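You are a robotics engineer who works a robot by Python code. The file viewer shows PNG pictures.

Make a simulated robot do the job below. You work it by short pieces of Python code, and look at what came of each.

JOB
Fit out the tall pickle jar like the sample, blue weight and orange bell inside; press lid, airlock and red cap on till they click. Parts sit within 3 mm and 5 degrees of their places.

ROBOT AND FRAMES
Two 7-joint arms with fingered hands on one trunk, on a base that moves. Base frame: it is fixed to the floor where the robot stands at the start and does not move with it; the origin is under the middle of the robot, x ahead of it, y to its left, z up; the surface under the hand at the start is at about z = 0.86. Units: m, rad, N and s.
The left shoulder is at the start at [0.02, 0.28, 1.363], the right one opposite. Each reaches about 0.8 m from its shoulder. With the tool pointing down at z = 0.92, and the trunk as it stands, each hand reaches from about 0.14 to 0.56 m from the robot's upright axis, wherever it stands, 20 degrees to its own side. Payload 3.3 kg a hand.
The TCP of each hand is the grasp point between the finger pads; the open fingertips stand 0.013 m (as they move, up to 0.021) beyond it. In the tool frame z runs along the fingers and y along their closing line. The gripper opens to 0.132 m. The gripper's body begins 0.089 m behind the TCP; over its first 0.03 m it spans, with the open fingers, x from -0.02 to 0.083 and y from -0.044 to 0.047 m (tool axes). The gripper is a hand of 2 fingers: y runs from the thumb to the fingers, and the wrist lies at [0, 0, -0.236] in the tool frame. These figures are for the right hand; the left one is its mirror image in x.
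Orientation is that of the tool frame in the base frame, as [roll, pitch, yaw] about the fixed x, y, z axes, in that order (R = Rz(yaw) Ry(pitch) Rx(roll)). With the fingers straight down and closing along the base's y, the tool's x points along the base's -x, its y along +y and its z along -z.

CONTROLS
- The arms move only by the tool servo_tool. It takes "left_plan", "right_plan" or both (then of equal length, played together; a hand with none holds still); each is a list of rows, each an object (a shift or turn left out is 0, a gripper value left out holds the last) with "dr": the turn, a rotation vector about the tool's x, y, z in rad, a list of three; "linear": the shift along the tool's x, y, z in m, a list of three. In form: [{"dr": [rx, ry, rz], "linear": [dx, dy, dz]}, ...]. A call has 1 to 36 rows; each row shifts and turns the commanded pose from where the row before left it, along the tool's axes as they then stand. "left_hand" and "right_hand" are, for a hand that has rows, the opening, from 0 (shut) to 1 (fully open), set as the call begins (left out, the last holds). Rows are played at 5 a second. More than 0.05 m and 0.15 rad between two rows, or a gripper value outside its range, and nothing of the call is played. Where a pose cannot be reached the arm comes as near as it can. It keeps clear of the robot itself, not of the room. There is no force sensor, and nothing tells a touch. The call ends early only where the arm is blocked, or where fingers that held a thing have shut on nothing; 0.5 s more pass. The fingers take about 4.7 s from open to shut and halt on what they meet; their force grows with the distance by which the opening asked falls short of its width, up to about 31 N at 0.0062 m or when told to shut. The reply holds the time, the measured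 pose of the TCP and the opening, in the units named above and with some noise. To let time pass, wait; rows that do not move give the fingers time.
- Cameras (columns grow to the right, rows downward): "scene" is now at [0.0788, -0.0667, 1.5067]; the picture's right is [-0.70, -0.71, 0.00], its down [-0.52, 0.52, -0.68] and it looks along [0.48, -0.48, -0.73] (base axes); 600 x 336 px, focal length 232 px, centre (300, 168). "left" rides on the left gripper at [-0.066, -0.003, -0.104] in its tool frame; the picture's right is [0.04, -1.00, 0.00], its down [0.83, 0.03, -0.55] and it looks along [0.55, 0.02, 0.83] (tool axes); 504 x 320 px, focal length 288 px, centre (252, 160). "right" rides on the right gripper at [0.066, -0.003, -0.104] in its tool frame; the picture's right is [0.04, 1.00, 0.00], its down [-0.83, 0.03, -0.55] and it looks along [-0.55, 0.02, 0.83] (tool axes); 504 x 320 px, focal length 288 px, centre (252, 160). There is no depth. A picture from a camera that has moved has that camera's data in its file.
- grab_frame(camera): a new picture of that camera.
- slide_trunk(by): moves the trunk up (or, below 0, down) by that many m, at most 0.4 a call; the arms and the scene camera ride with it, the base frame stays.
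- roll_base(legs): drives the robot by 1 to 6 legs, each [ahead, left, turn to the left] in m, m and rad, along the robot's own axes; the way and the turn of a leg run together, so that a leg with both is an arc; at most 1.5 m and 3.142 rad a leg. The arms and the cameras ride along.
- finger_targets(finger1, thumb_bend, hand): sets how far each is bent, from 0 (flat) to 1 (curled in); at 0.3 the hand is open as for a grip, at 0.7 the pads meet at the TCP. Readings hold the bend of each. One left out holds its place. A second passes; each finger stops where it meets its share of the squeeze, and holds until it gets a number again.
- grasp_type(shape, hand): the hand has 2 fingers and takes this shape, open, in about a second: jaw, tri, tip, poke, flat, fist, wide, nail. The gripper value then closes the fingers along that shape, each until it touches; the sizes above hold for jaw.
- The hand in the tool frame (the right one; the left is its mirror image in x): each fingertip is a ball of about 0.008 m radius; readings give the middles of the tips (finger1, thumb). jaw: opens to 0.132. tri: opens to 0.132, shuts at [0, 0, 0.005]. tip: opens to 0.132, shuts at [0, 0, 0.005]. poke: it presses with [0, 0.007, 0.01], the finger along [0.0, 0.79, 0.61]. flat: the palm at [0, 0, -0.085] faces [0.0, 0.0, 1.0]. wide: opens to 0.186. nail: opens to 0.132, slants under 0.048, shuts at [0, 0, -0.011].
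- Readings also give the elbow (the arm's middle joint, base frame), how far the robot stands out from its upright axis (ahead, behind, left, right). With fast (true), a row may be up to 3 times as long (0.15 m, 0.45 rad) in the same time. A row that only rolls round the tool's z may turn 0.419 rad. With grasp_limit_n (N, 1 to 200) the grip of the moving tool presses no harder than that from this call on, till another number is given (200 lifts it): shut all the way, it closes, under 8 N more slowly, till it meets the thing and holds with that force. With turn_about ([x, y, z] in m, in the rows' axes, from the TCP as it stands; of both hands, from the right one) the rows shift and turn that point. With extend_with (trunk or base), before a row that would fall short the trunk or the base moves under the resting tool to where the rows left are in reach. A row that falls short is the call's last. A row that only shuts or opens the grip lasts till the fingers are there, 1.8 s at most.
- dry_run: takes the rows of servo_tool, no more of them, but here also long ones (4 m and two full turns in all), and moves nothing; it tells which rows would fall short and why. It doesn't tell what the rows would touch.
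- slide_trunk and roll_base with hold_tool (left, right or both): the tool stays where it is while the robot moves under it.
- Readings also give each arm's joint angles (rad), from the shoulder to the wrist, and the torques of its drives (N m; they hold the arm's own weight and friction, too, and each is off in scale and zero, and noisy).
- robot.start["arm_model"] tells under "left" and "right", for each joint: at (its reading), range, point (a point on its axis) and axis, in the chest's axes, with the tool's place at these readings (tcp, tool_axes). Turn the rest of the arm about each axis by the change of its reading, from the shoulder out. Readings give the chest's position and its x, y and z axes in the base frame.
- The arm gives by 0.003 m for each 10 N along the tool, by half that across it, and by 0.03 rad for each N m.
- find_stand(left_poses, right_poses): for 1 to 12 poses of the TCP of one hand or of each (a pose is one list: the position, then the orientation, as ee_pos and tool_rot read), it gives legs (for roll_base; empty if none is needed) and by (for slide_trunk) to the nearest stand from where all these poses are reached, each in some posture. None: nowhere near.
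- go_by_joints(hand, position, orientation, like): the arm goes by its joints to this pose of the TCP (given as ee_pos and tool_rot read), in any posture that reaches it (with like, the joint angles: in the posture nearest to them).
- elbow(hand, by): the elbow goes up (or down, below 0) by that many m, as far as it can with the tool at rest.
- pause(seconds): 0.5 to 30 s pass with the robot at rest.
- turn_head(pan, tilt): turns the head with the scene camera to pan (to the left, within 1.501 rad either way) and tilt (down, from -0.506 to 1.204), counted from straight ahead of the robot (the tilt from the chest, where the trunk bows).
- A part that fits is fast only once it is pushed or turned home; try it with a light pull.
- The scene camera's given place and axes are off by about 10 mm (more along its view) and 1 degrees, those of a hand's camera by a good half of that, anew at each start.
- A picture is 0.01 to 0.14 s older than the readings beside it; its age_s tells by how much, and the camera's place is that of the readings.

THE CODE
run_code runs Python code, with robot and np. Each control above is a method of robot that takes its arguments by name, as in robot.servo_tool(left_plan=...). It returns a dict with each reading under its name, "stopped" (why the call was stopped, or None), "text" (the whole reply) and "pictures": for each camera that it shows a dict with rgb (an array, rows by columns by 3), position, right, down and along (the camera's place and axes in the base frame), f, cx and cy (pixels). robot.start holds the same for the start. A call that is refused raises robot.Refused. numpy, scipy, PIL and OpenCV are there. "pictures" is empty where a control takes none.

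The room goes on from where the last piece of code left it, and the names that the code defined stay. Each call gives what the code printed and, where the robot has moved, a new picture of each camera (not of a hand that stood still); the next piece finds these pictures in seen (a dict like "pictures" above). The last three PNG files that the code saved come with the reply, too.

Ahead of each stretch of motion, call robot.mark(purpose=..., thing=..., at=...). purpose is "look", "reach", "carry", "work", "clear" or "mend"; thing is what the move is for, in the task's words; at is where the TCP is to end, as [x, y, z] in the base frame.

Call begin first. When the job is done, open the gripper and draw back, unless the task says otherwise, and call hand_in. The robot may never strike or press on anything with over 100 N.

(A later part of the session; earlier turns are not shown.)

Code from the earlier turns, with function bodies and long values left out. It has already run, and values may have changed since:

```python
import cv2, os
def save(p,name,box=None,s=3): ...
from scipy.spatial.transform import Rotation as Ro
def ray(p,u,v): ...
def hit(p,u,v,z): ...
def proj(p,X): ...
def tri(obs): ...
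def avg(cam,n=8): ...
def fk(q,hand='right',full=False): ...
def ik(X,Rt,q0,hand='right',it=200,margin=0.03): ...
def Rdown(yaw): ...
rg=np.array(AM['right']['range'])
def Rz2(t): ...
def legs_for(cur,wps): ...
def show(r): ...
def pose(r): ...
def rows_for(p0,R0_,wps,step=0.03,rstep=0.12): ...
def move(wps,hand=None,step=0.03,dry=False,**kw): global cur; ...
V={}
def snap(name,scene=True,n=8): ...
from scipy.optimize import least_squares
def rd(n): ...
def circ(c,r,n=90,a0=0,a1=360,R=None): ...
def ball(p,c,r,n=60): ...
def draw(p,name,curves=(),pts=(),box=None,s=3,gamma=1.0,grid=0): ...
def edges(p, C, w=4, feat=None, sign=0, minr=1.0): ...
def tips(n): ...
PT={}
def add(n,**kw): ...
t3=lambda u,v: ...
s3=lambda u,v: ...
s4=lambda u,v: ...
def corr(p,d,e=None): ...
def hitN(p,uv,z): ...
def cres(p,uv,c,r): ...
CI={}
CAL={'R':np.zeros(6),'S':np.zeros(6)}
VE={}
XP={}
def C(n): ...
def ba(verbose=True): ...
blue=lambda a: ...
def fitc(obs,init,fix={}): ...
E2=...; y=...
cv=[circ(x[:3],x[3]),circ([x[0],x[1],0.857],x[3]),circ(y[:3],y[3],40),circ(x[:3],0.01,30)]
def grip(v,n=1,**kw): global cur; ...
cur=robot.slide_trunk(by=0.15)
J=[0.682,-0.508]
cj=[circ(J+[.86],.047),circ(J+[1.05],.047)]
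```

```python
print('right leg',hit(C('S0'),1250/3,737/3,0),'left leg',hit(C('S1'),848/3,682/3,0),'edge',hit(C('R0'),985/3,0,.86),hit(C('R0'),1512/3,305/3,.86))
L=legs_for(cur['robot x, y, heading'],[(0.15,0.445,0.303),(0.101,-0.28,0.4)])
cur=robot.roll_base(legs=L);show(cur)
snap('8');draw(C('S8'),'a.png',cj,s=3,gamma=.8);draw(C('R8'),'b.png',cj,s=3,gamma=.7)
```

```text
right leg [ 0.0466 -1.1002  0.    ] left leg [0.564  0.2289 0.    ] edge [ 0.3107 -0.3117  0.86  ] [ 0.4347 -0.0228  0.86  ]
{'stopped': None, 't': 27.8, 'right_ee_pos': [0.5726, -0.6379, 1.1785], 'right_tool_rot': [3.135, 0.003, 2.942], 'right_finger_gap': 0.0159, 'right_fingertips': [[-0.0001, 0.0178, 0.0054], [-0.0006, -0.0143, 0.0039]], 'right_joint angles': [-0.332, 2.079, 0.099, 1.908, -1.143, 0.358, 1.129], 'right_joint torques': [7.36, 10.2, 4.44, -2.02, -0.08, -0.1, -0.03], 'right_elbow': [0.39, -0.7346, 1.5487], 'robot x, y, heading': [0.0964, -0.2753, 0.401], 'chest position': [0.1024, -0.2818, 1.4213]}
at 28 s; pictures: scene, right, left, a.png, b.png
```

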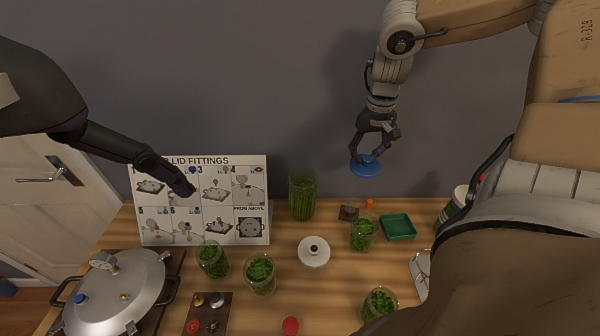

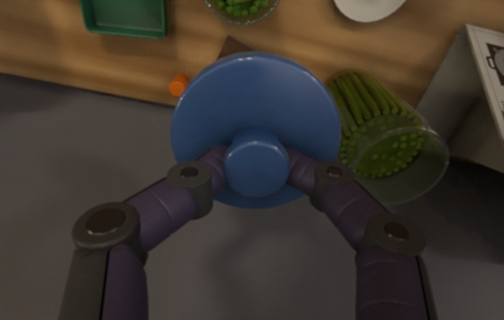

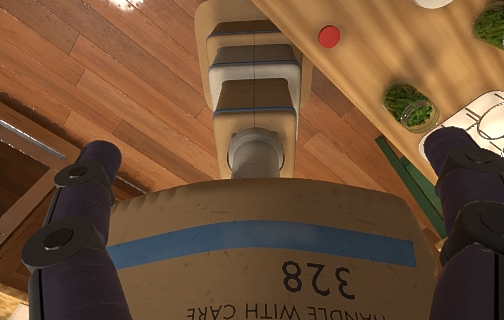

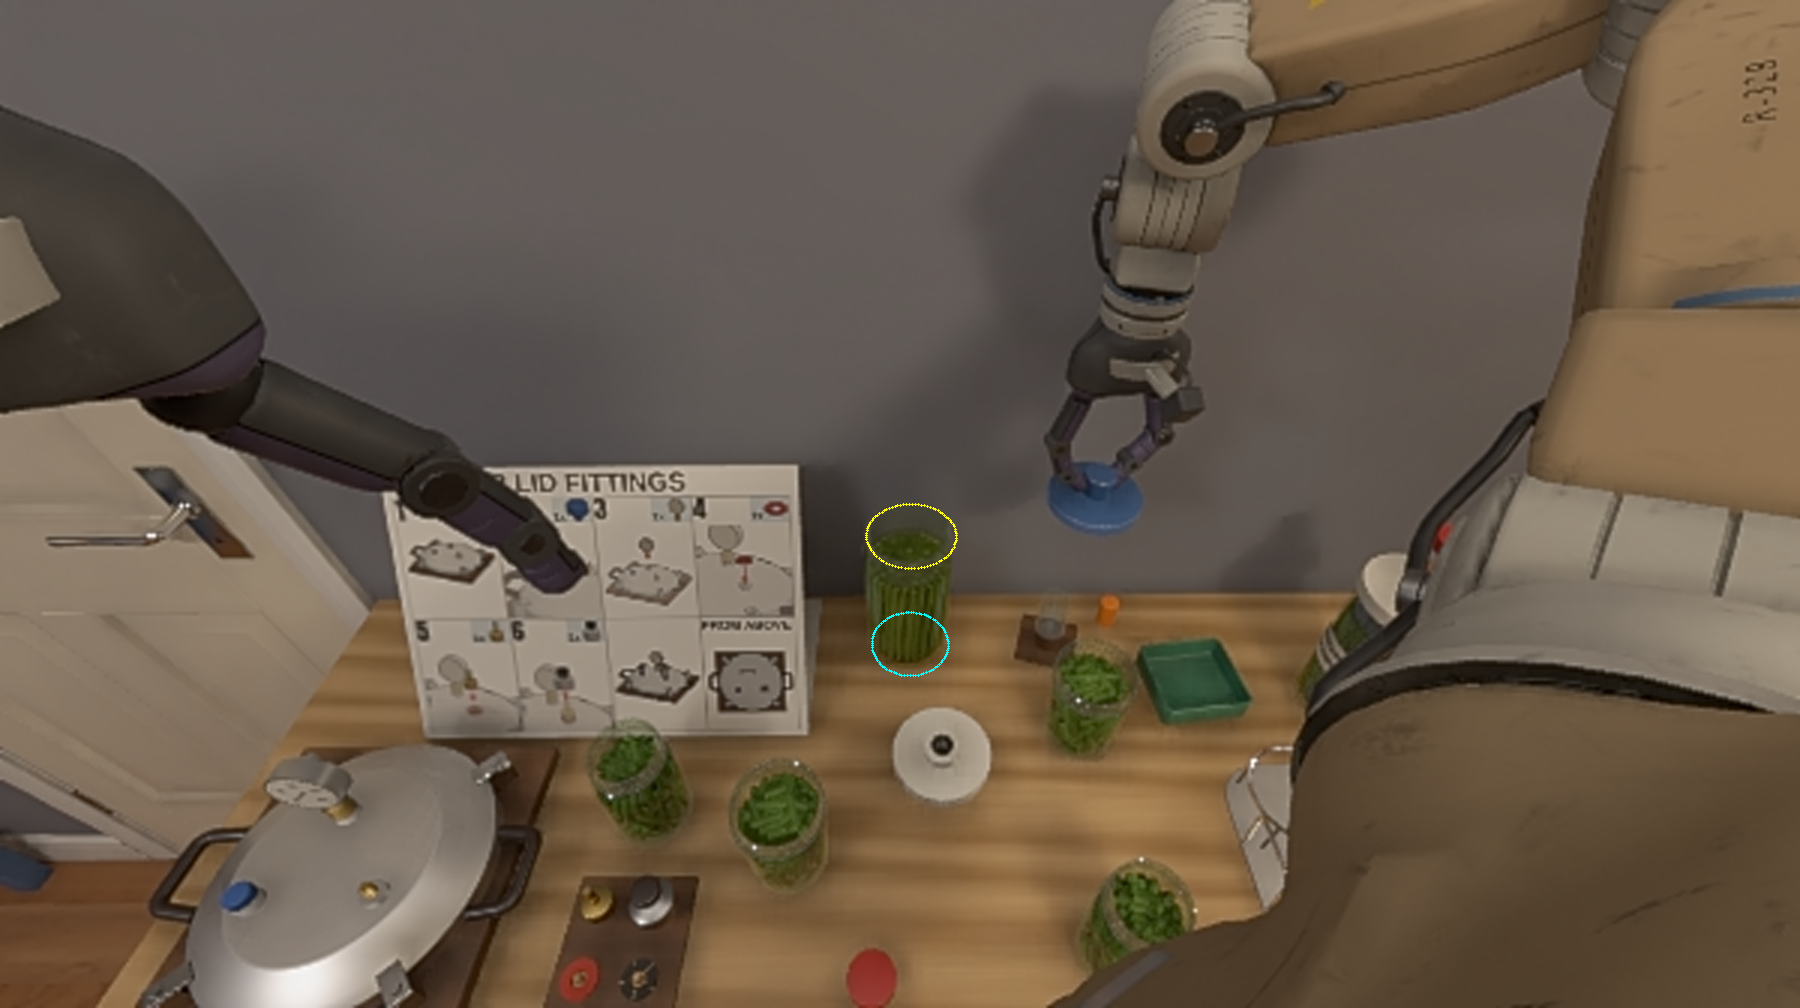

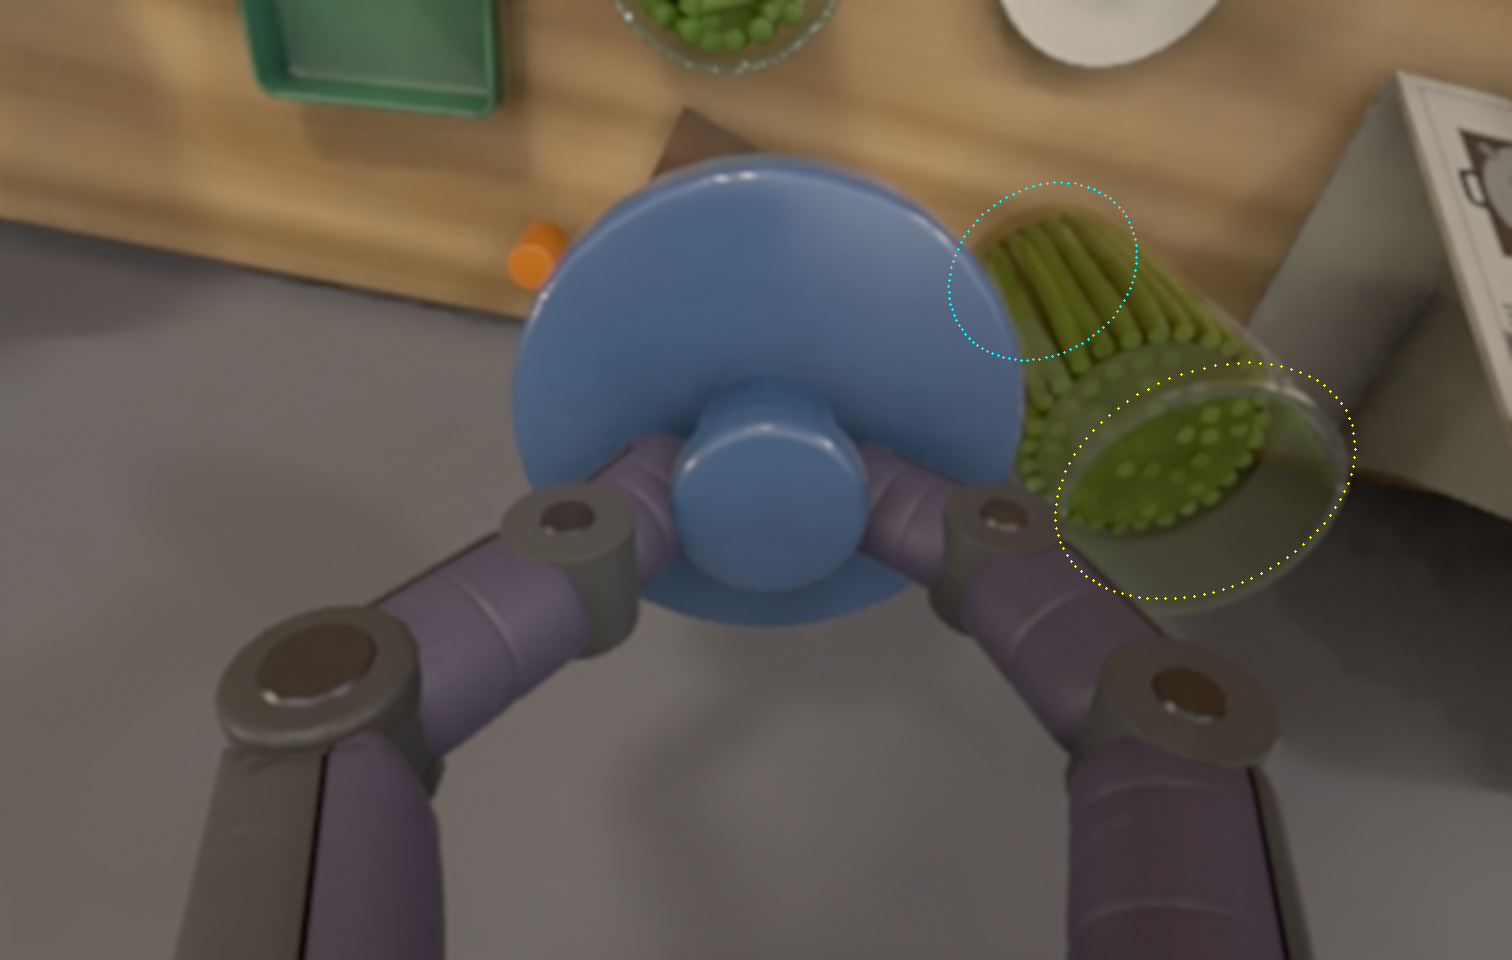

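```python
def enh(p,box,lo=None,hi=None):
    q=dict(p);a=p['f32'];c=a[box[1]:box[3],box[0]:box[2]]
    lo=np.percentile(c,1) if lo is None else lo;hi=np.percentile(c,99) if hi is None else hi
    q['f32']=np.clip((a-lo)/(hi-lo),0,1)*255;return q
V['R8']=avg('right',24);V['S8']=avg('scene',24)
b=(320,60,470,215);draw(enh(C('R8'),b,20,130),'a.png',box=b,s=8,grid=10)
b=(280,160,325,230);draw(enh(C('S8'),b,20,130),'b.png',box=b,s=16,grid=10)
b=(330,145,390,230);draw(enh(C('S8'),b,20,170),'c.png',box=b,s=14,grid=10)
```

```text
at 28 s; pictures: a.png, b.png, c.png
```

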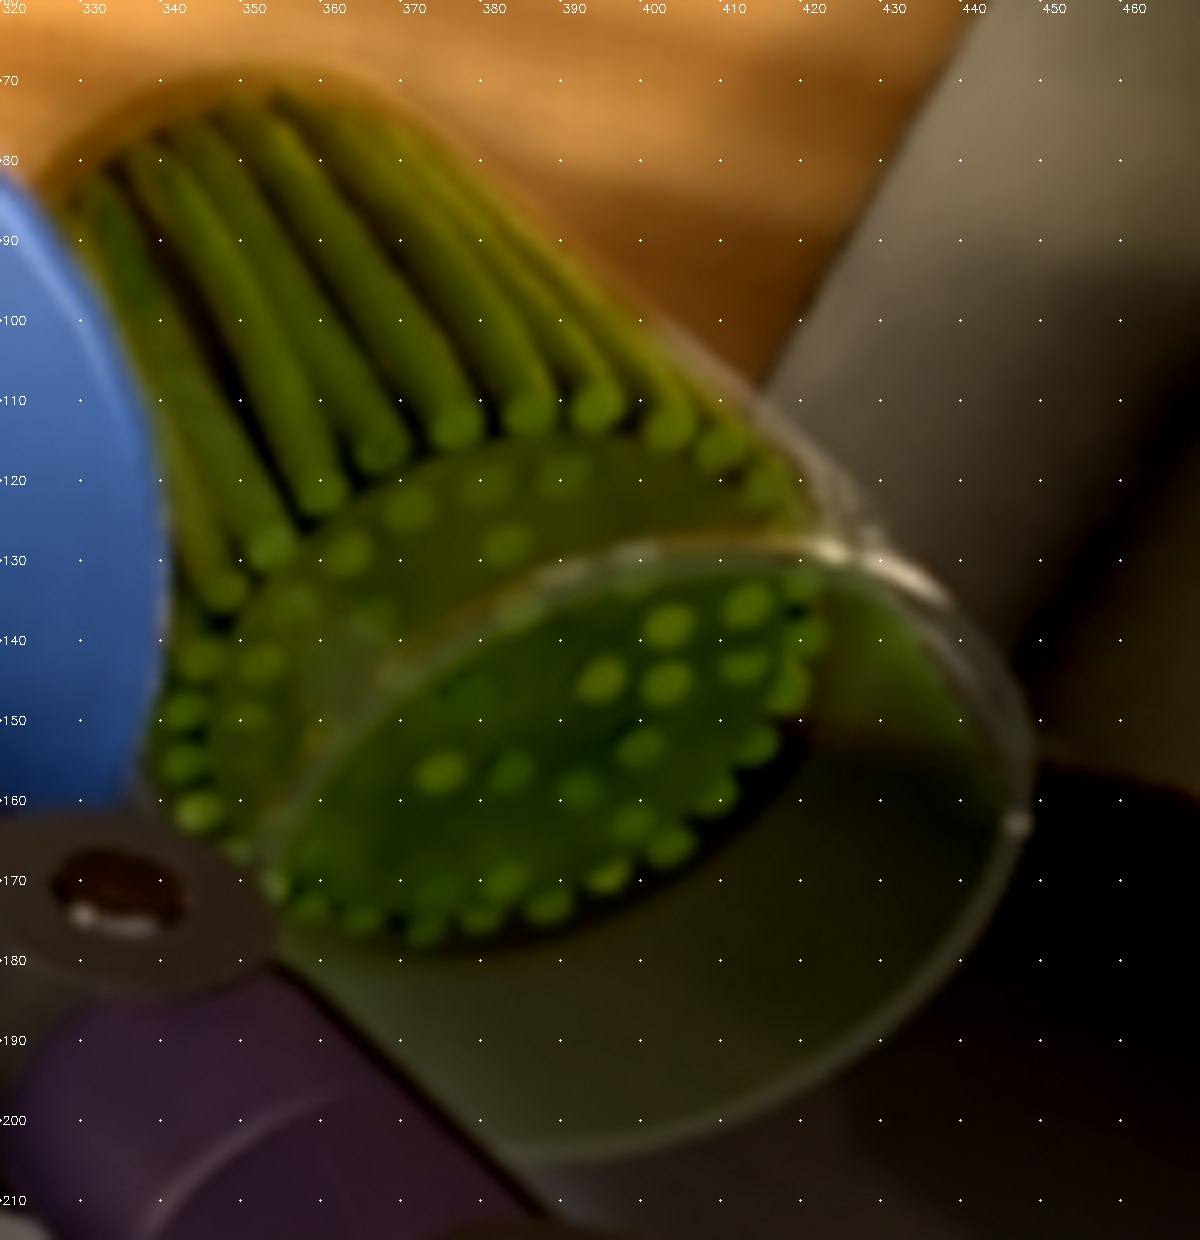

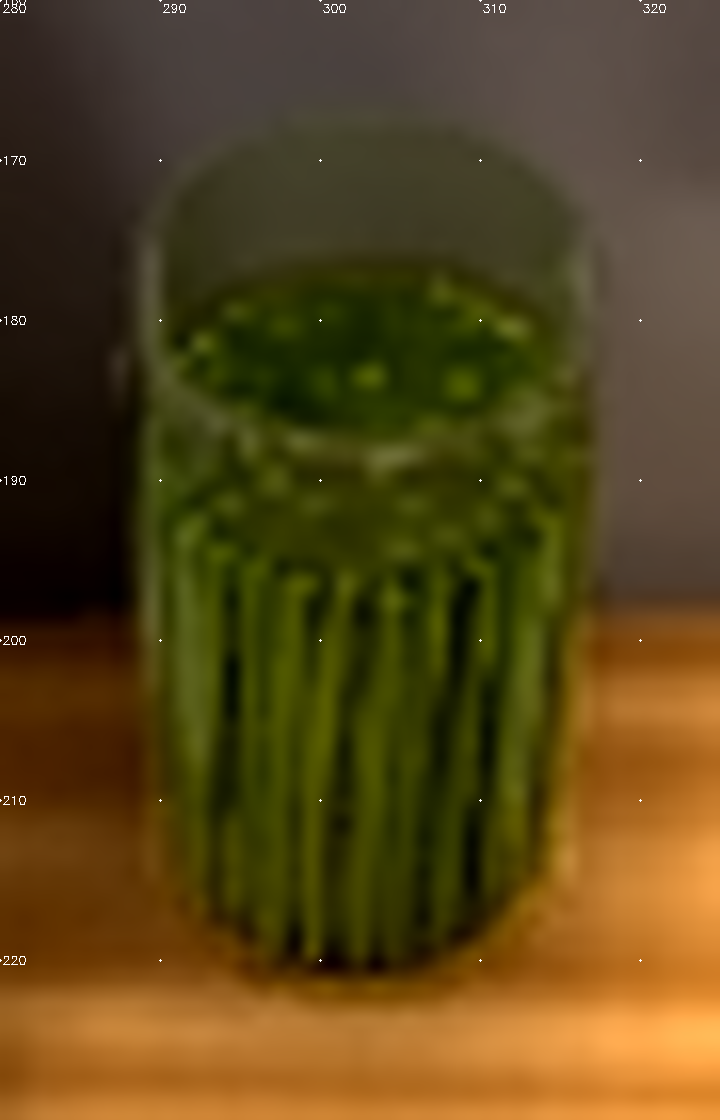

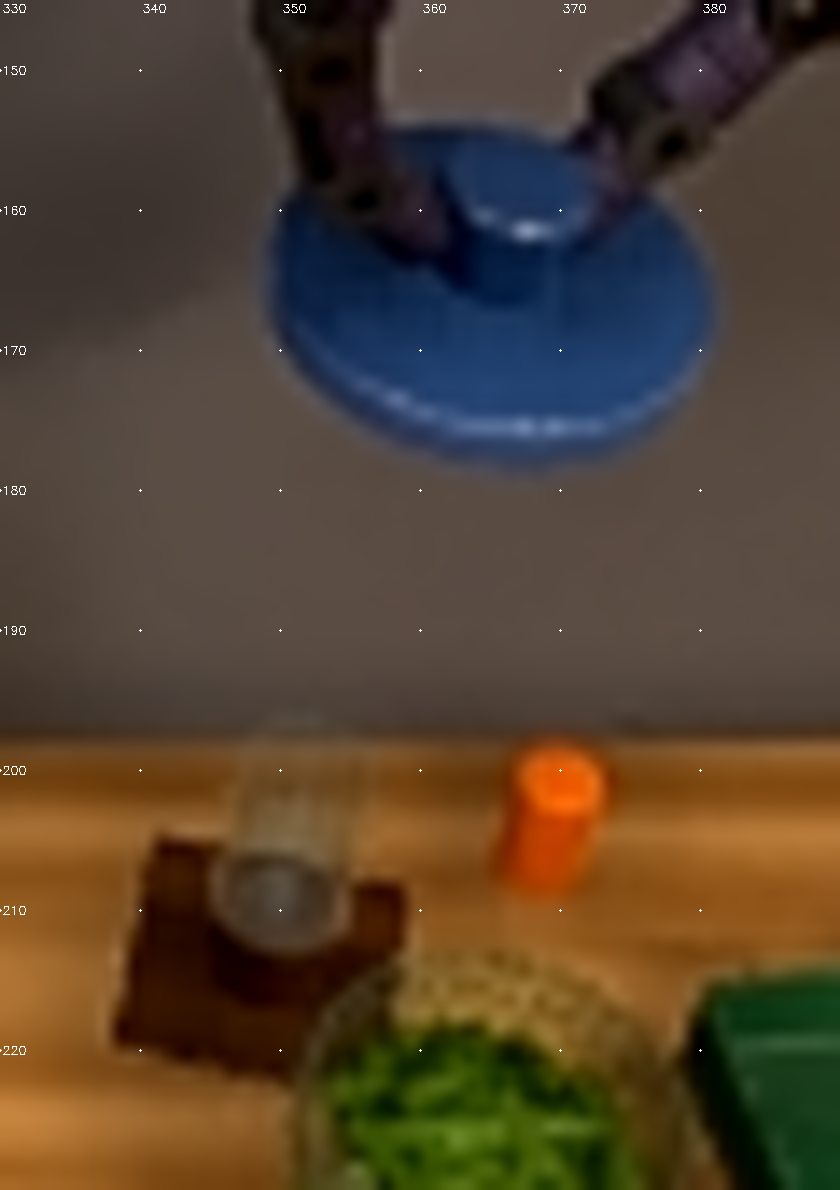

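```python
def px(L,box,s): return np.array(L,float)/s+box[:2]
rimR8=px([(1018,824),(1021,760),(985,655),(905,575),(830,555),(730,552),(640,562),(520,606),(400,683),(310,775),(272,850),(560,1156),(660,1145),(800,1090),(900,1015),(975,925)],(320,60),8)
rimS8=px([(365,117),(285,125),(200,165),(153,250),(165,360),(215,415),(310,445),(395,453),(525,412),(583,330),(580,240),(530,165),(450,125)],(280,160),16)
tipR8=px([(228,592),(272,546),(320,492),(382,452),(456,425),(530,412),(598,406),(672,424),(718,447),(766,482),(803,636),(788,688),(755,745),(712,797),(668,845),(607,877),(548,906),(483,918),(424,930),(362,920),(312,905),(198,812),(183,762),(185,713),(203,658)],(320,60),8)
tipS8=px([(190,530),(222,553),(298,585),(345,583),(395,595),(440,575),(480,566),(548,520),(512,327),(440,290),(238,312),(202,343)],(280,160),16)
tipR0=px([(368,640),(412,595),(447,587),(486,582),(528,582),(574,583),(617,605),(657,615),(690,638),(714,652),(730,678),(735,720),(710,775),(370,740)],(100,180),7)
add('bbotR',R8=t3(1398,72),S8=t3(808,735));add('btopR',S8=t3(799,464));add('grom',S8=t3(941.5,744));add('cap',S8=t3(871,978))
add('pc',S8=t3(698,876));add('redw',S8=t3(579,979));add('blue',S8=t3(236,894));add('corner',S8=t3(374,600));add('bbot',S8=t3(425,739))
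add('sq1',R8=t3(1459,129));add('pl1',S8=t3(252,558));add('pl4',S8=t3(134,468))
add('bell',R8=t3(531,266),S8=(330+561/14,145+780/14),S0=(240+896/10,80+404/10))
add('st1',R0=(100+214/7,180+30/7),S8=(330+112/14,145+1040/14),S1=t3(1577,495))
add('st2',R0=(100+96/7,180+182/7),S8=(330+158/14,145+833/14),S1=t3(1600,464))
add('tray1',R8=t3(494,111),S8=t3(1139,646));add('tray2',R8=t3(263,93),S8=t3(1218,641),S0=(240+1183/10,80+424/10))
add('knob',R5=t3(760,535),R6=t3(768,532));add('corner',R5=t3(1044,803),R6=t3(1046,802))
for n in ['R5','R6']:
    CI['knobc']['obs'][n]=edges(C(n),circ(y[:3],y[3],30,-110,75),3,minr=.4)
PT['knob'].pop('R5');PT['knob'].pop('R6')
CI['rim']=dict(init=[.69,-.51,1.05,.046],obs=dict(R8=rimR8,S8=rimS8))
CI['tips']=dict(init=[.69,-.51,1.01,.04],obs=dict(R8=tipR8,S8=tipS8,R0=tipR0))
ba(False)
for n in ['bell','st1','st2','cap','grom','corner']:print(n,XP[n])
x=CI['rim']['init'];t_=CI['tips']['init']
cj=[circ(x[:3],x[3]),circ(t_[:3],t_[3]),circ([x[0],x[1],.86],x[3])]
b=(320,60,470,215);draw(enh(C('R8'),b,20,130),'a.png',cj,box=b,s=6)
def toolpose(n):
    # tool pose implied by the refined camera of view n
    c=corr(V[n],np.zeros(6),VE.get(n));A=np.c_[c['right'],c['down'],c['along']]
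    R=A@MR.T;return c['position']-R@MP,R
names=[n for n in V if n[0]=='R']
MP=np.mean([pose(rd(n))[1].T@(V[n]['position']-pose(rd(n))[0]) for n in names],0)
MR=Ro.from_matrix([pose(rd(n))[1].T@np.c_[V[n]['right'],V[n]['down'],V[n]['along']] for n in names]).mean().as_matrix()
print(MP,MR.T,np.std([pose(rd(n))[1].T@(V[n]['position']-pose(rd(n))[0]) for n in names],0))
```

```text
disc [0.884  0.0755 0.8703 0.0414] [0.0011 0.0007 0.0017 0.0003] {'R2': 0.12, 'R3': 0.16, 'R4': 0.2, 'S4': 0.4}
knobc [0.8834 0.0759 0.8953 0.0137] [0.0011 0.0007 0.0016 0.0002] {'R2': 0.18, 'R3': 0.26, 'R4': 0.24, 'R5': 0.18, 'R6': 0.25}
rim [ 0.6895 -0.5081  1.0489  0.0465] [0.0017 0.0011 0.0019 0.0004] {'R8': 0.52, 'S8': 0.41}
tips [ 0.6888 -0.5088  1.0032  0.0428] [0.0015 0.0011 0.0017 0.0002] {'R8': 0.38, 'S8': 0.3, 'R0': 0.54}
R [ 0.0002 -0.0088 -0.0027 -0.0105 -0.006   0.0026] [0.0007 0.0007 0.0014 0.0025 0.0027 0.002 ]
S [-0.0101 -0.0045  0.0061  0.0041 -0.0146 -0.0097] [0.0016 0.0022 0.0017 0.0029 0.002  0.0015]
cost 77.82632392730699 511
bell [ 0.6214 -0.7508  0.896 ]
st1 [ 0.6145 -0.6162  0.8632]
st2 [ 0.6714 -0.6614  0.8595]
cap [ 0.3678 -0.3435  0.8685]
grom [ 0.5335 -0.4834  0.8854]
corner [1.0063 0.1136 0.8588]
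[ 0.0667 -0.0037 -0.1054] [[ 0.0409  0.9992 -0.0006]
 [-0.8326  0.0337 -0.5529]
 [-0.5524  0.0231  0.8333]] [0.0008 0.0007 0.0006]
at 28 s; pictures: a.png
```

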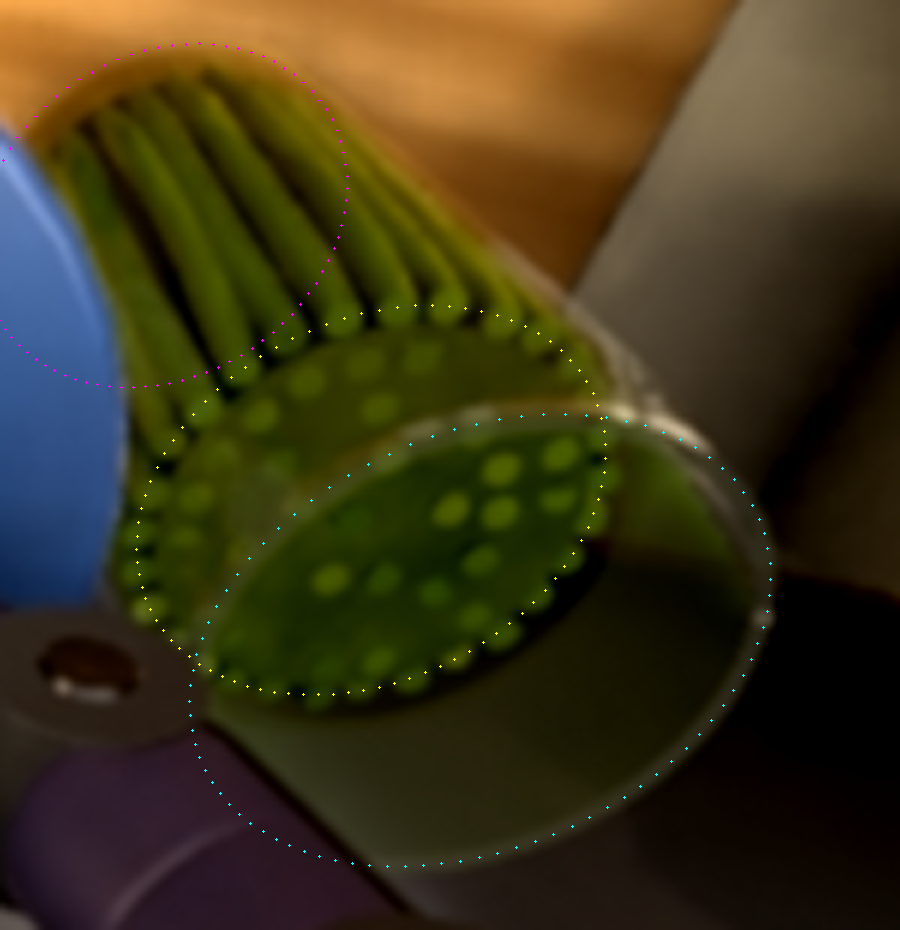

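```python
for n in VE:print(n,(VE[n]*1e3).round(1))
def camT(n):  # calibrated hand camera in the tool frame
    q=dict(V[n]);q['position']=MP.copy();q['right'],q['down'],q['along']=MR.T;return corr(q,CAL['R'])
def inframe(p,X,R):
    q=dict(p);q['position']=R.T@(p['position']-X)
    for k in ['right','down','along']:q[k]=R.T@p[k]
    return q
def hx(n,u,v,x):
    c=camT(n);d=ray(c,u/3,v/3);return c['position']+d*(x-c['position'][0])/d[0]
for n,L in dict(R8=[(567,517),(502,525),(1004,514),(1062,520),(317,662),(218,690),(1190,692),(1278,715)],R5=[(457,518),(387,525),(1094,524),(1155,535),(205,684),(1277,718)]).items():
    for u,v in L: print(n,(u,v),hx(n,u,v,0.009 if v<600 else 0.011))
def Rt(a): return cv2.Rodrigues(np.array([a[0],a[1],0.]))[0]
def fitbody(spec,x0,it=3,w=5,prior=None):
    # spec: (cam, z, r, a0, a1, feat, sign); x0: x,y,z,tiltx,tilty ; angles in base frame
    x=np.array(x0,float)
    for k in range(it):
        R=Rt(x[3:]);E=[edges(c,circ(x[:3]+R[:,2]*z,r,max(6,int(abs(a1-a0)/6)),a0,a1,R),w if k==0 else 2.5,ft,sg,0.4) for c,z,r,a0,a1,ft,sg in spec]
        def f(y):
            R=Rt(y[3:]);o=[cres(inframe(s[0],y[:3],R),uv,np.array([0,0,s[1]]),s[2]) for s,uv in zip(spec,E) if len(uv)]
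            if prior is not None:o.append((y-x0)/np.array(prior)*0.5)
            return np.concatenate(o)
        s=least_squares(f,x,loss='soft_l1',f_scale=0.4,x_scale=[.001]*3+[.02]*2);x=s.x
    R=Rt(x[3:]);return x,round(float(np.median(np.abs(s.fun))),2),[circ(x[:3]+R[:,2]*z,r,70,R=R) for z,r in dict.fromkeys((s[1],s[2]) for s in spec)]
def wspec(n,scene=True):
    c=C('R'+n);s=[(c,0,.0414,-35,10,blue,-1),(c,0,.0414,60,85,blue,-1),(c,0,.0414,-110,-85,blue,-1),(c,-.007,.0412,110,225,blue,-1),(c,.025,.0137,-105,80,None,0)]
    if scene:c=C('S'+n);s+=[(c,-.007,.0412,70,220,blue,-1),(c,0,.0414,-130,-100,blue,-1),(c,0,.0414,-35,-10,blue,-1)]
    return s
print(fitbody(wspec('6',False),[.884,.0755,.870,0,0])[:2],toolpose('R6')[0])
p,R=toolpose('R8');print(p,pose(cur)[0])
W,e,cw=fitbody(wspec('8'),[p[0],p[1]+.001,p[2]-.018,0,-.1],w=8);print(W,e)
print(fitbody(wspec('8',False),W)[:2])
draw(C('R8'),'a.png',cw,box=(150,40,360,220),s=6,gamma=.7)
draw(C('S8'),'b.png',cw,box=(340,140,390,185),s=16,gamma=.7)
```

```text
R0 [ 0.   0.1  0.1 -0.1  0.3  0.2]
R2 [-0.2  0.2 -0.3 -0.2 -1.2 -0.9]
R3 [ 0.2  0.2  0.1 -0.2  0.5  0.2]
R4 [-0.2  0.   0.  -0.9 -0.2  0.6]
S0 [-0.1 -0.   0.1  0.  -1.   0.2]
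S1 [ 0.   0.1 -0.1 -0.6  0.2  0.8]
S2 [ 0.   0.   0.1 -0.4  0.1 -0.7]
S3 [ 0.1 -0.   0.   0.1  0.6 -0.1]
S4 [-0.  -0.1  0.   0.5 -0.3 -0.1]
R5 [ 0.4 -0.5  0.6  0.6 -0.   0.2]
R6 [-0.2 -0.2 -0.4  0.2  0.2 -0.3]
R8 [-0.  -0.  -0.1  0.5  0.2  0. ]
S8 [ 0.  -0.1 -0.1  0.3  0.3 -0.2]
R8 (567, 517) [ 0.009  -0.0258 -0.0145]
R8 (502, 525) [ 0.009  -0.0335 -0.0166]
R8 (1004, 514) [ 0.009  0.031 -0.011]
R8 (1062, 520) [ 0.009   0.0384 -0.0119]
R8 (317, 662) [ 0.011  -0.0452 -0.0423]
R8 (218, 690) [ 0.011  -0.0529 -0.0462]
R8 (1190, 692) [ 0.011   0.0418 -0.0431]
R8 (1278, 715) [ 0.011   0.0493 -0.0458]
R5 (457, 518) [ 0.009  -0.0395 -0.0154]
R5 (387, 525) [ 0.009  -0.0476 -0.0173]
R5 (1094, 524) [ 0.009   0.0425 -0.0126]
R5 (1155, 535) [ 0.009   0.0497 -0.0146]
R5 (205, 684) [ 0.011  -0.0545 -0.0455]
R5 (1277, 718) [ 0.011   0.049  -0.0462]
(array([ 0.8842,  0.0755,  0.8696, -0.0085, -0.0058]), 0.16) [0.8851 0.075  0.8865]
[ 0.5718 -0.637   1.1785] [ 0.5726 -0.6379  1.1785]
[ 0.5687 -0.6359  1.16   -0.0059 -0.0648] 0.22
(array([ 0.5686, -0.6359,  1.1601, -0.0054, -0.0644]), 0.28)
at 28 s; pictures: a.png, b.png
```

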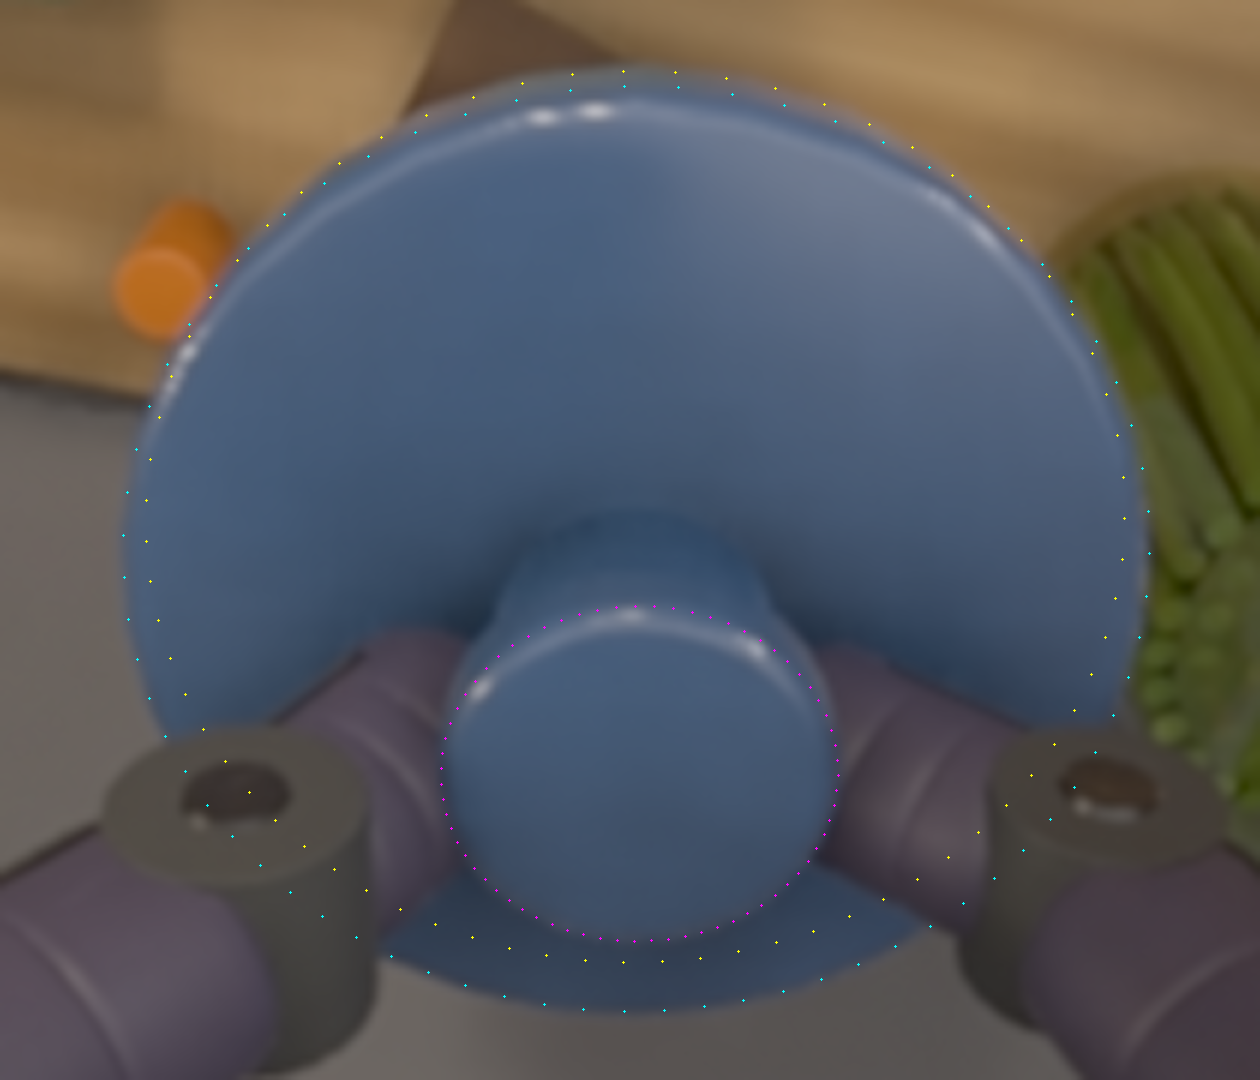

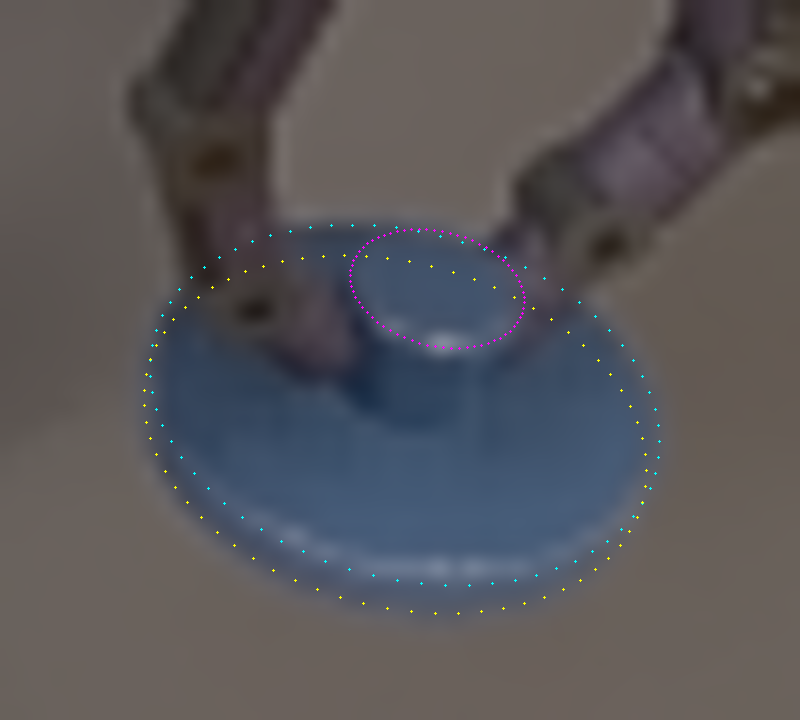

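```python
def held(n,W):
    p,R=toolpose(n);return R.T@(W[:3]-p),R.T@Rt(W[3:])[:,2]
def tool_for(H,X,yaw,axis=(0,0,1)):
    o,a=H;R=Rdown(yaw);v=R@a;ax=np.array(axis,float);ax/=np.linalg.norm(ax);k=np.cross(v,ax);s=np.linalg.norm(k)
    if s>1e-9:R=cv2.Rodrigues(k/s*np.arcsin(s))[0]@R
    return np.array(X)-R@o,R
H=held('R8',W);print(H)
JX=np.array([.689,-.5082])
a=tool_for(H,[*(JX-[.01,.012]),1.11],-0.3);b=tool_for(H,[*JX,1.08],-0.3);c=tool_for(H,[*JX,1.01],-0.3)
print(move([a,b,c],dry=True))
robot.mark(purpose='carry',thing='blue weight',at=c[0].tolist())
move([a,(*b,0.015)])
snap('9',n=16)
p,R=toolpose('R9');print(p)
W,e,cw=fitbody(wspec('9',False),[*(p+R@H[0]),0,0],w=5);print(W,e)
draw(C('R9'),'a.png',cw+cj,box=(130,0,380,230),s=5,gamma=.7)
draw(C('S9'),'b.png',cw+cj,box=(270,130,340,230),s=11,gamma=.7)
```

```text
(array([0.0033, 0.0003, 0.0185]), array([ 0.0623, -0.0006, -0.9981]))
right hand would fall short: row 8, 9, 10, 11 (row 8: joint 1, 2 at its end (1 is at the shoulder); short by 0.01 m and 0.0 rad; another posture of the arm reaches the last pose; with extend_with the robot looks for a place from which the rows are in reach)
right fingertips at the last pose, as now bent (base frame): [[0.696, -0.494, 1.023], [0.687, -0.524, 1.024]]
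{'stopped': None, 't': 30.5, 'right_ee_pos': [0.6881, -0.5147, 1.1092], 'right_tool_rot': [3.141, -0.062, 2.841], 'right_finger_gap': 0.0159, 'right_fingertips': [[-0.0001, 0.0178, 0.0054], [-0.0006, -0.0143, 0.0039]], 'right_joint angles': [-1.147, 2.548, 0.456, 1.223, -0.838, 0.656, 1.361], 'right_joint torques': [14.22, 2.67, 3.11, -2.73, -0.08, 0.01, 0.04], 'right_elbow': [0.5041, -0.5771, 1.5003], 'robot x, y, heading': [0.0964, -0.275, 0.401], 'chest position': [0.1048, -0.2799, 1.4211]}
err mm [-5.0831 -4.8712 10.9862] rot [ 0.0011 -0.0007 -0.0006]
[ 0.6877 -0.5149  1.1071]
[ 0.6832 -0.5131  1.0894  0.0059 -0.0089] 0.29
at 30 s; pictures: scene, right, a.png, b.png
```

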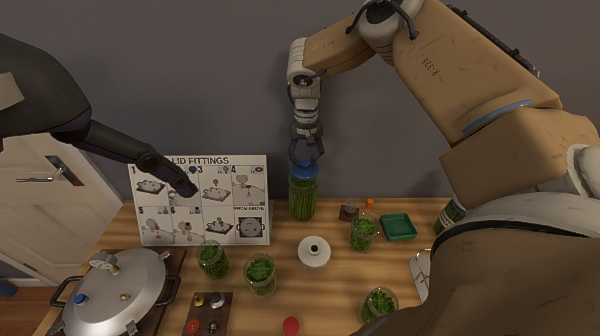

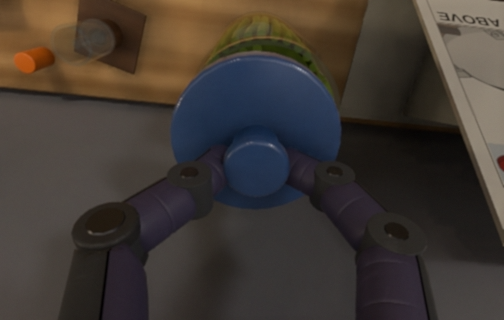

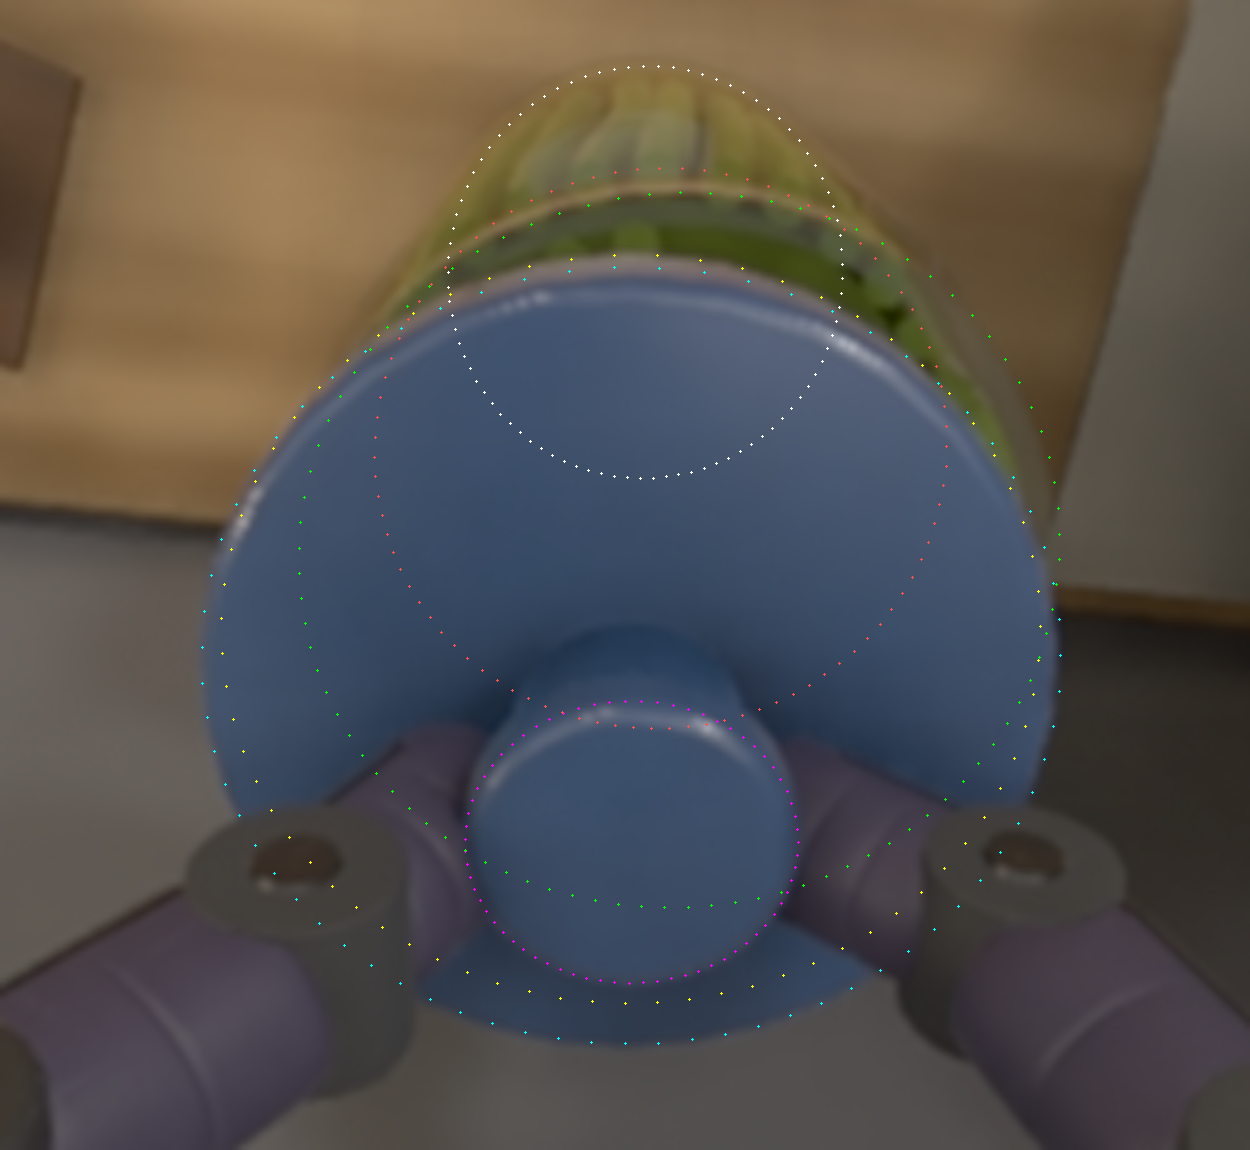

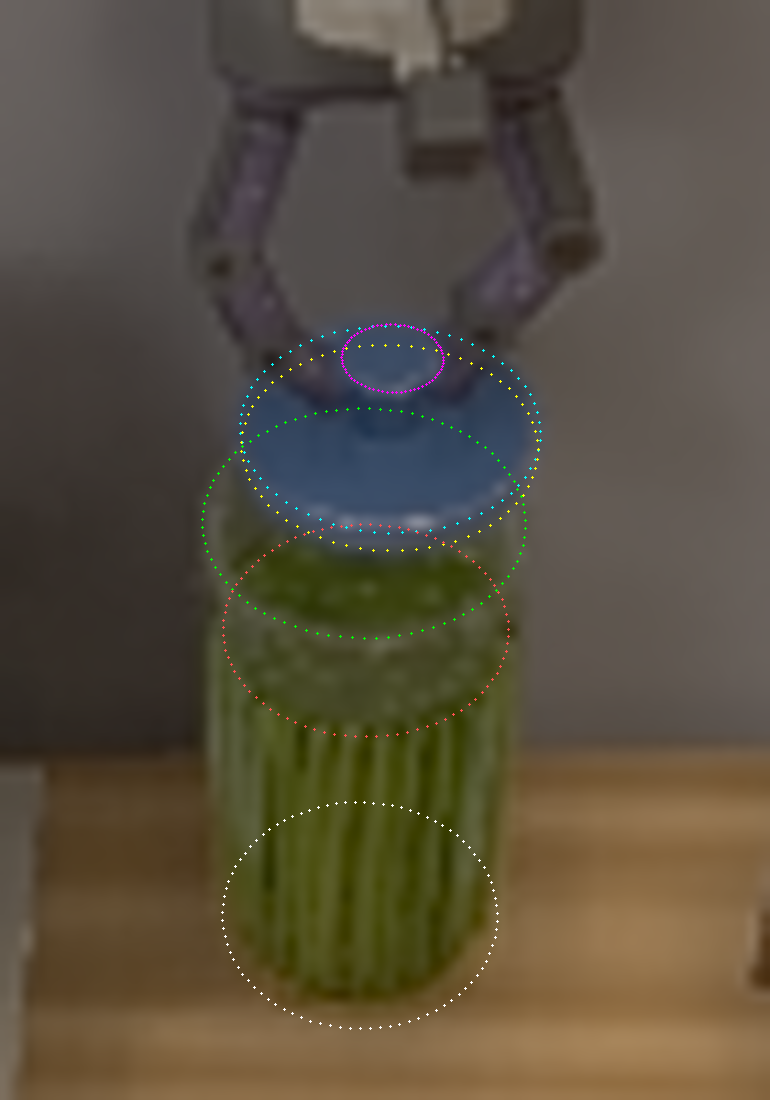

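```python
def chest(r): return np.array(r['chest position']),np.array(r['chest axes']).T
cp,cR=chest(cur);print(cp+cR@fk(cur['right_joint angles'])[0],pose(cur)[0])
def ikfree(X,Rt_,q,it=30):
    q=np.array(q,float)
    for k in range(it):
        x,R,pts,axs=fk(q,full=True);e=np.r_[X-x,0.3*cv2.Rodrigues(Rt_@R.T)[0].ravel()]
        J=np.vstack([np.cross(axs,x-pts).T,0.3*axs.T])
        if np.linalg.norm(e)<1e-4:break
        dq=J.T@np.linalg.solve(J@J.T+1e-6*np.eye(6),e);q+=dq*min(1,.3/np.abs(dq).max())
    return q,J,np.linalg.norm(e),pts
wrap=lambda a:(a+np.pi)%(2*np.pi)-np.pi
def manifold(X,R,cz,cp=None,cR=None):
    if cp is None:cp,cR=chest(cur)
    Xc=cR.T@(np.array(X)-[cp[0],cp[1],cz]);Rc=cR.T@R
    q,J,e,pts=ikfree(Xc,Rc,cur['right_joint angles'],100)
    if e>1e-3:return None
    out={'A':[],'B':[]};last=None
    for i in range(170):
        n=np.linalg.svd(J)[2][-1]
        if last is not None and n@last<0:n=-n
        last=n;q,J,e,pts=ikfree(Xc,Rc,q+0.08*n)
        for qq in (wrap(q),wrap(np.r_[q[0]+np.pi,np.pi-q[1],q[2]+np.pi,q[3:]])):
            m=np.minimum(qq-rg[:,0],rg[:,1]-qq).min()
            out['A' if abs(qq[1])>np.pi/2 else 'B'].append((m,pts[3][2],qq))
    return out
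POS=dict(now=pose(cur),jarlow=c,jartop=([.689,-.508,1.2],Rdown(-.3)),lid=([.533,-.483,.875],Rdown(-.3)),air=([.62,-.66,.92],Rdown(-.3)),bell=([.62,-.75,.89],Rdown(-.3)),cap=([.368,-.344,.875],Rdown(-.0)))
for cz in [1.42,1.32]:
    for n,(X,R) in POS.items():
        o=manifold(X,R,cz)
        if o is None:print(cz,n,'none');continue
        for k in 'AB':
            ok=[t for t in o[k] if t[0]>0.02]
            if ok:bb=max(ok,key=lambda t:t[0]);print(cz,n,k,'elbow dz %.2f..%.2f'%(min(t[1] for t in ok),max(t[1] for t in ok)),'margin %.2f at %.2f'%bb[:2],bb[2].round(2))
```

```text
[ 0.6849 -0.5122  1.1114] [ 0.6881 -0.5147  1.1092]
1.42 now B elbow dz 0.03..0.09 margin 0.32 at 0.06 [1.81 0.1  2.21 1.07 1.14 0.55 2.65]
1.42 jarlow B elbow dz -0.05..0.01 margin 0.27 at -0.01 [1.6  0.16 2.28 0.85 1.07 0.49 2.73]
1.42 jartop B elbow dz 0.10..0.16 margin 0.34 at 0.13 [2.08 0.02 2.22 1.26 1.08 0.68 2.56]
1.42 lid B elbow dz -0.29..-0.07 margin 0.60 at -0.11 [ 1.1   0.79 -1.91  1.49 -0.86 -0.27  1.35]
1.42 air B elbow dz -0.25..-0.04 margin 0.59 at -0.07 [ 1.19  1.05 -1.92  1.09 -0.88  0.13  0.82]
1.42 bell B elbow dz -0.15..-0.09 margin 0.54 at -0.11 [ 1.02  0.96 -2.02  0.6  -0.7   0.47  0.64]
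1.42 cap B elbow dz -0.22..-0.09 margin 0.47 at -0.14 [ 1.1   0.29 -2.09  1.76 -0.99 -0.56  1.83]
1.32 now B elbow dz 0.10..0.15 margin 0.30 at 0.12 [2.07 0.12 2.26 1.11 1.16 0.8  2.65]
1.32 jarlow B elbow dz 0.04..0.10 margin 0.32 at 0.07 [1.86 0.11 2.24 1.05 1.14 0.62 2.67]
1.32 jartop B elbow dz 0.16..0.20 margin 0.26 at 0.17 [2.27 0.11 2.3  1.08 1.21 0.98 2.73]
1.32 lid B elbow dz -0.11..0.02 margin 0.45 at -0.03 [ 1.49  0.9  -2.09  1.83 -1.01 -0.2   1.6 ]
1.32 air A elbow dz 0.05..0.08 margin 0.07 at 0.07 [-1.09  2.29 -0.03  1.51 -0.35  0.37  1.34]
1.32 air B elbow dz -0.06..0.06 margin 0.43 at 0.00 [1.63 0.26 2.11 1.39 1.04 0.15 2.16]
1.32 bell B elbow dz -0.23..0.01 margin 0.39 at -0.04 [1.47 0.58 2.15 1.01 1.07 0.2  2.19]
1.32 cap B elbow dz -0.10..0.02 margin 0.38 at -0.04 [ 1.47  0.22 -2.18  2.14 -1.07 -0.41  2.24]
at 30 s; pictures: none, as the robot has not moved
```

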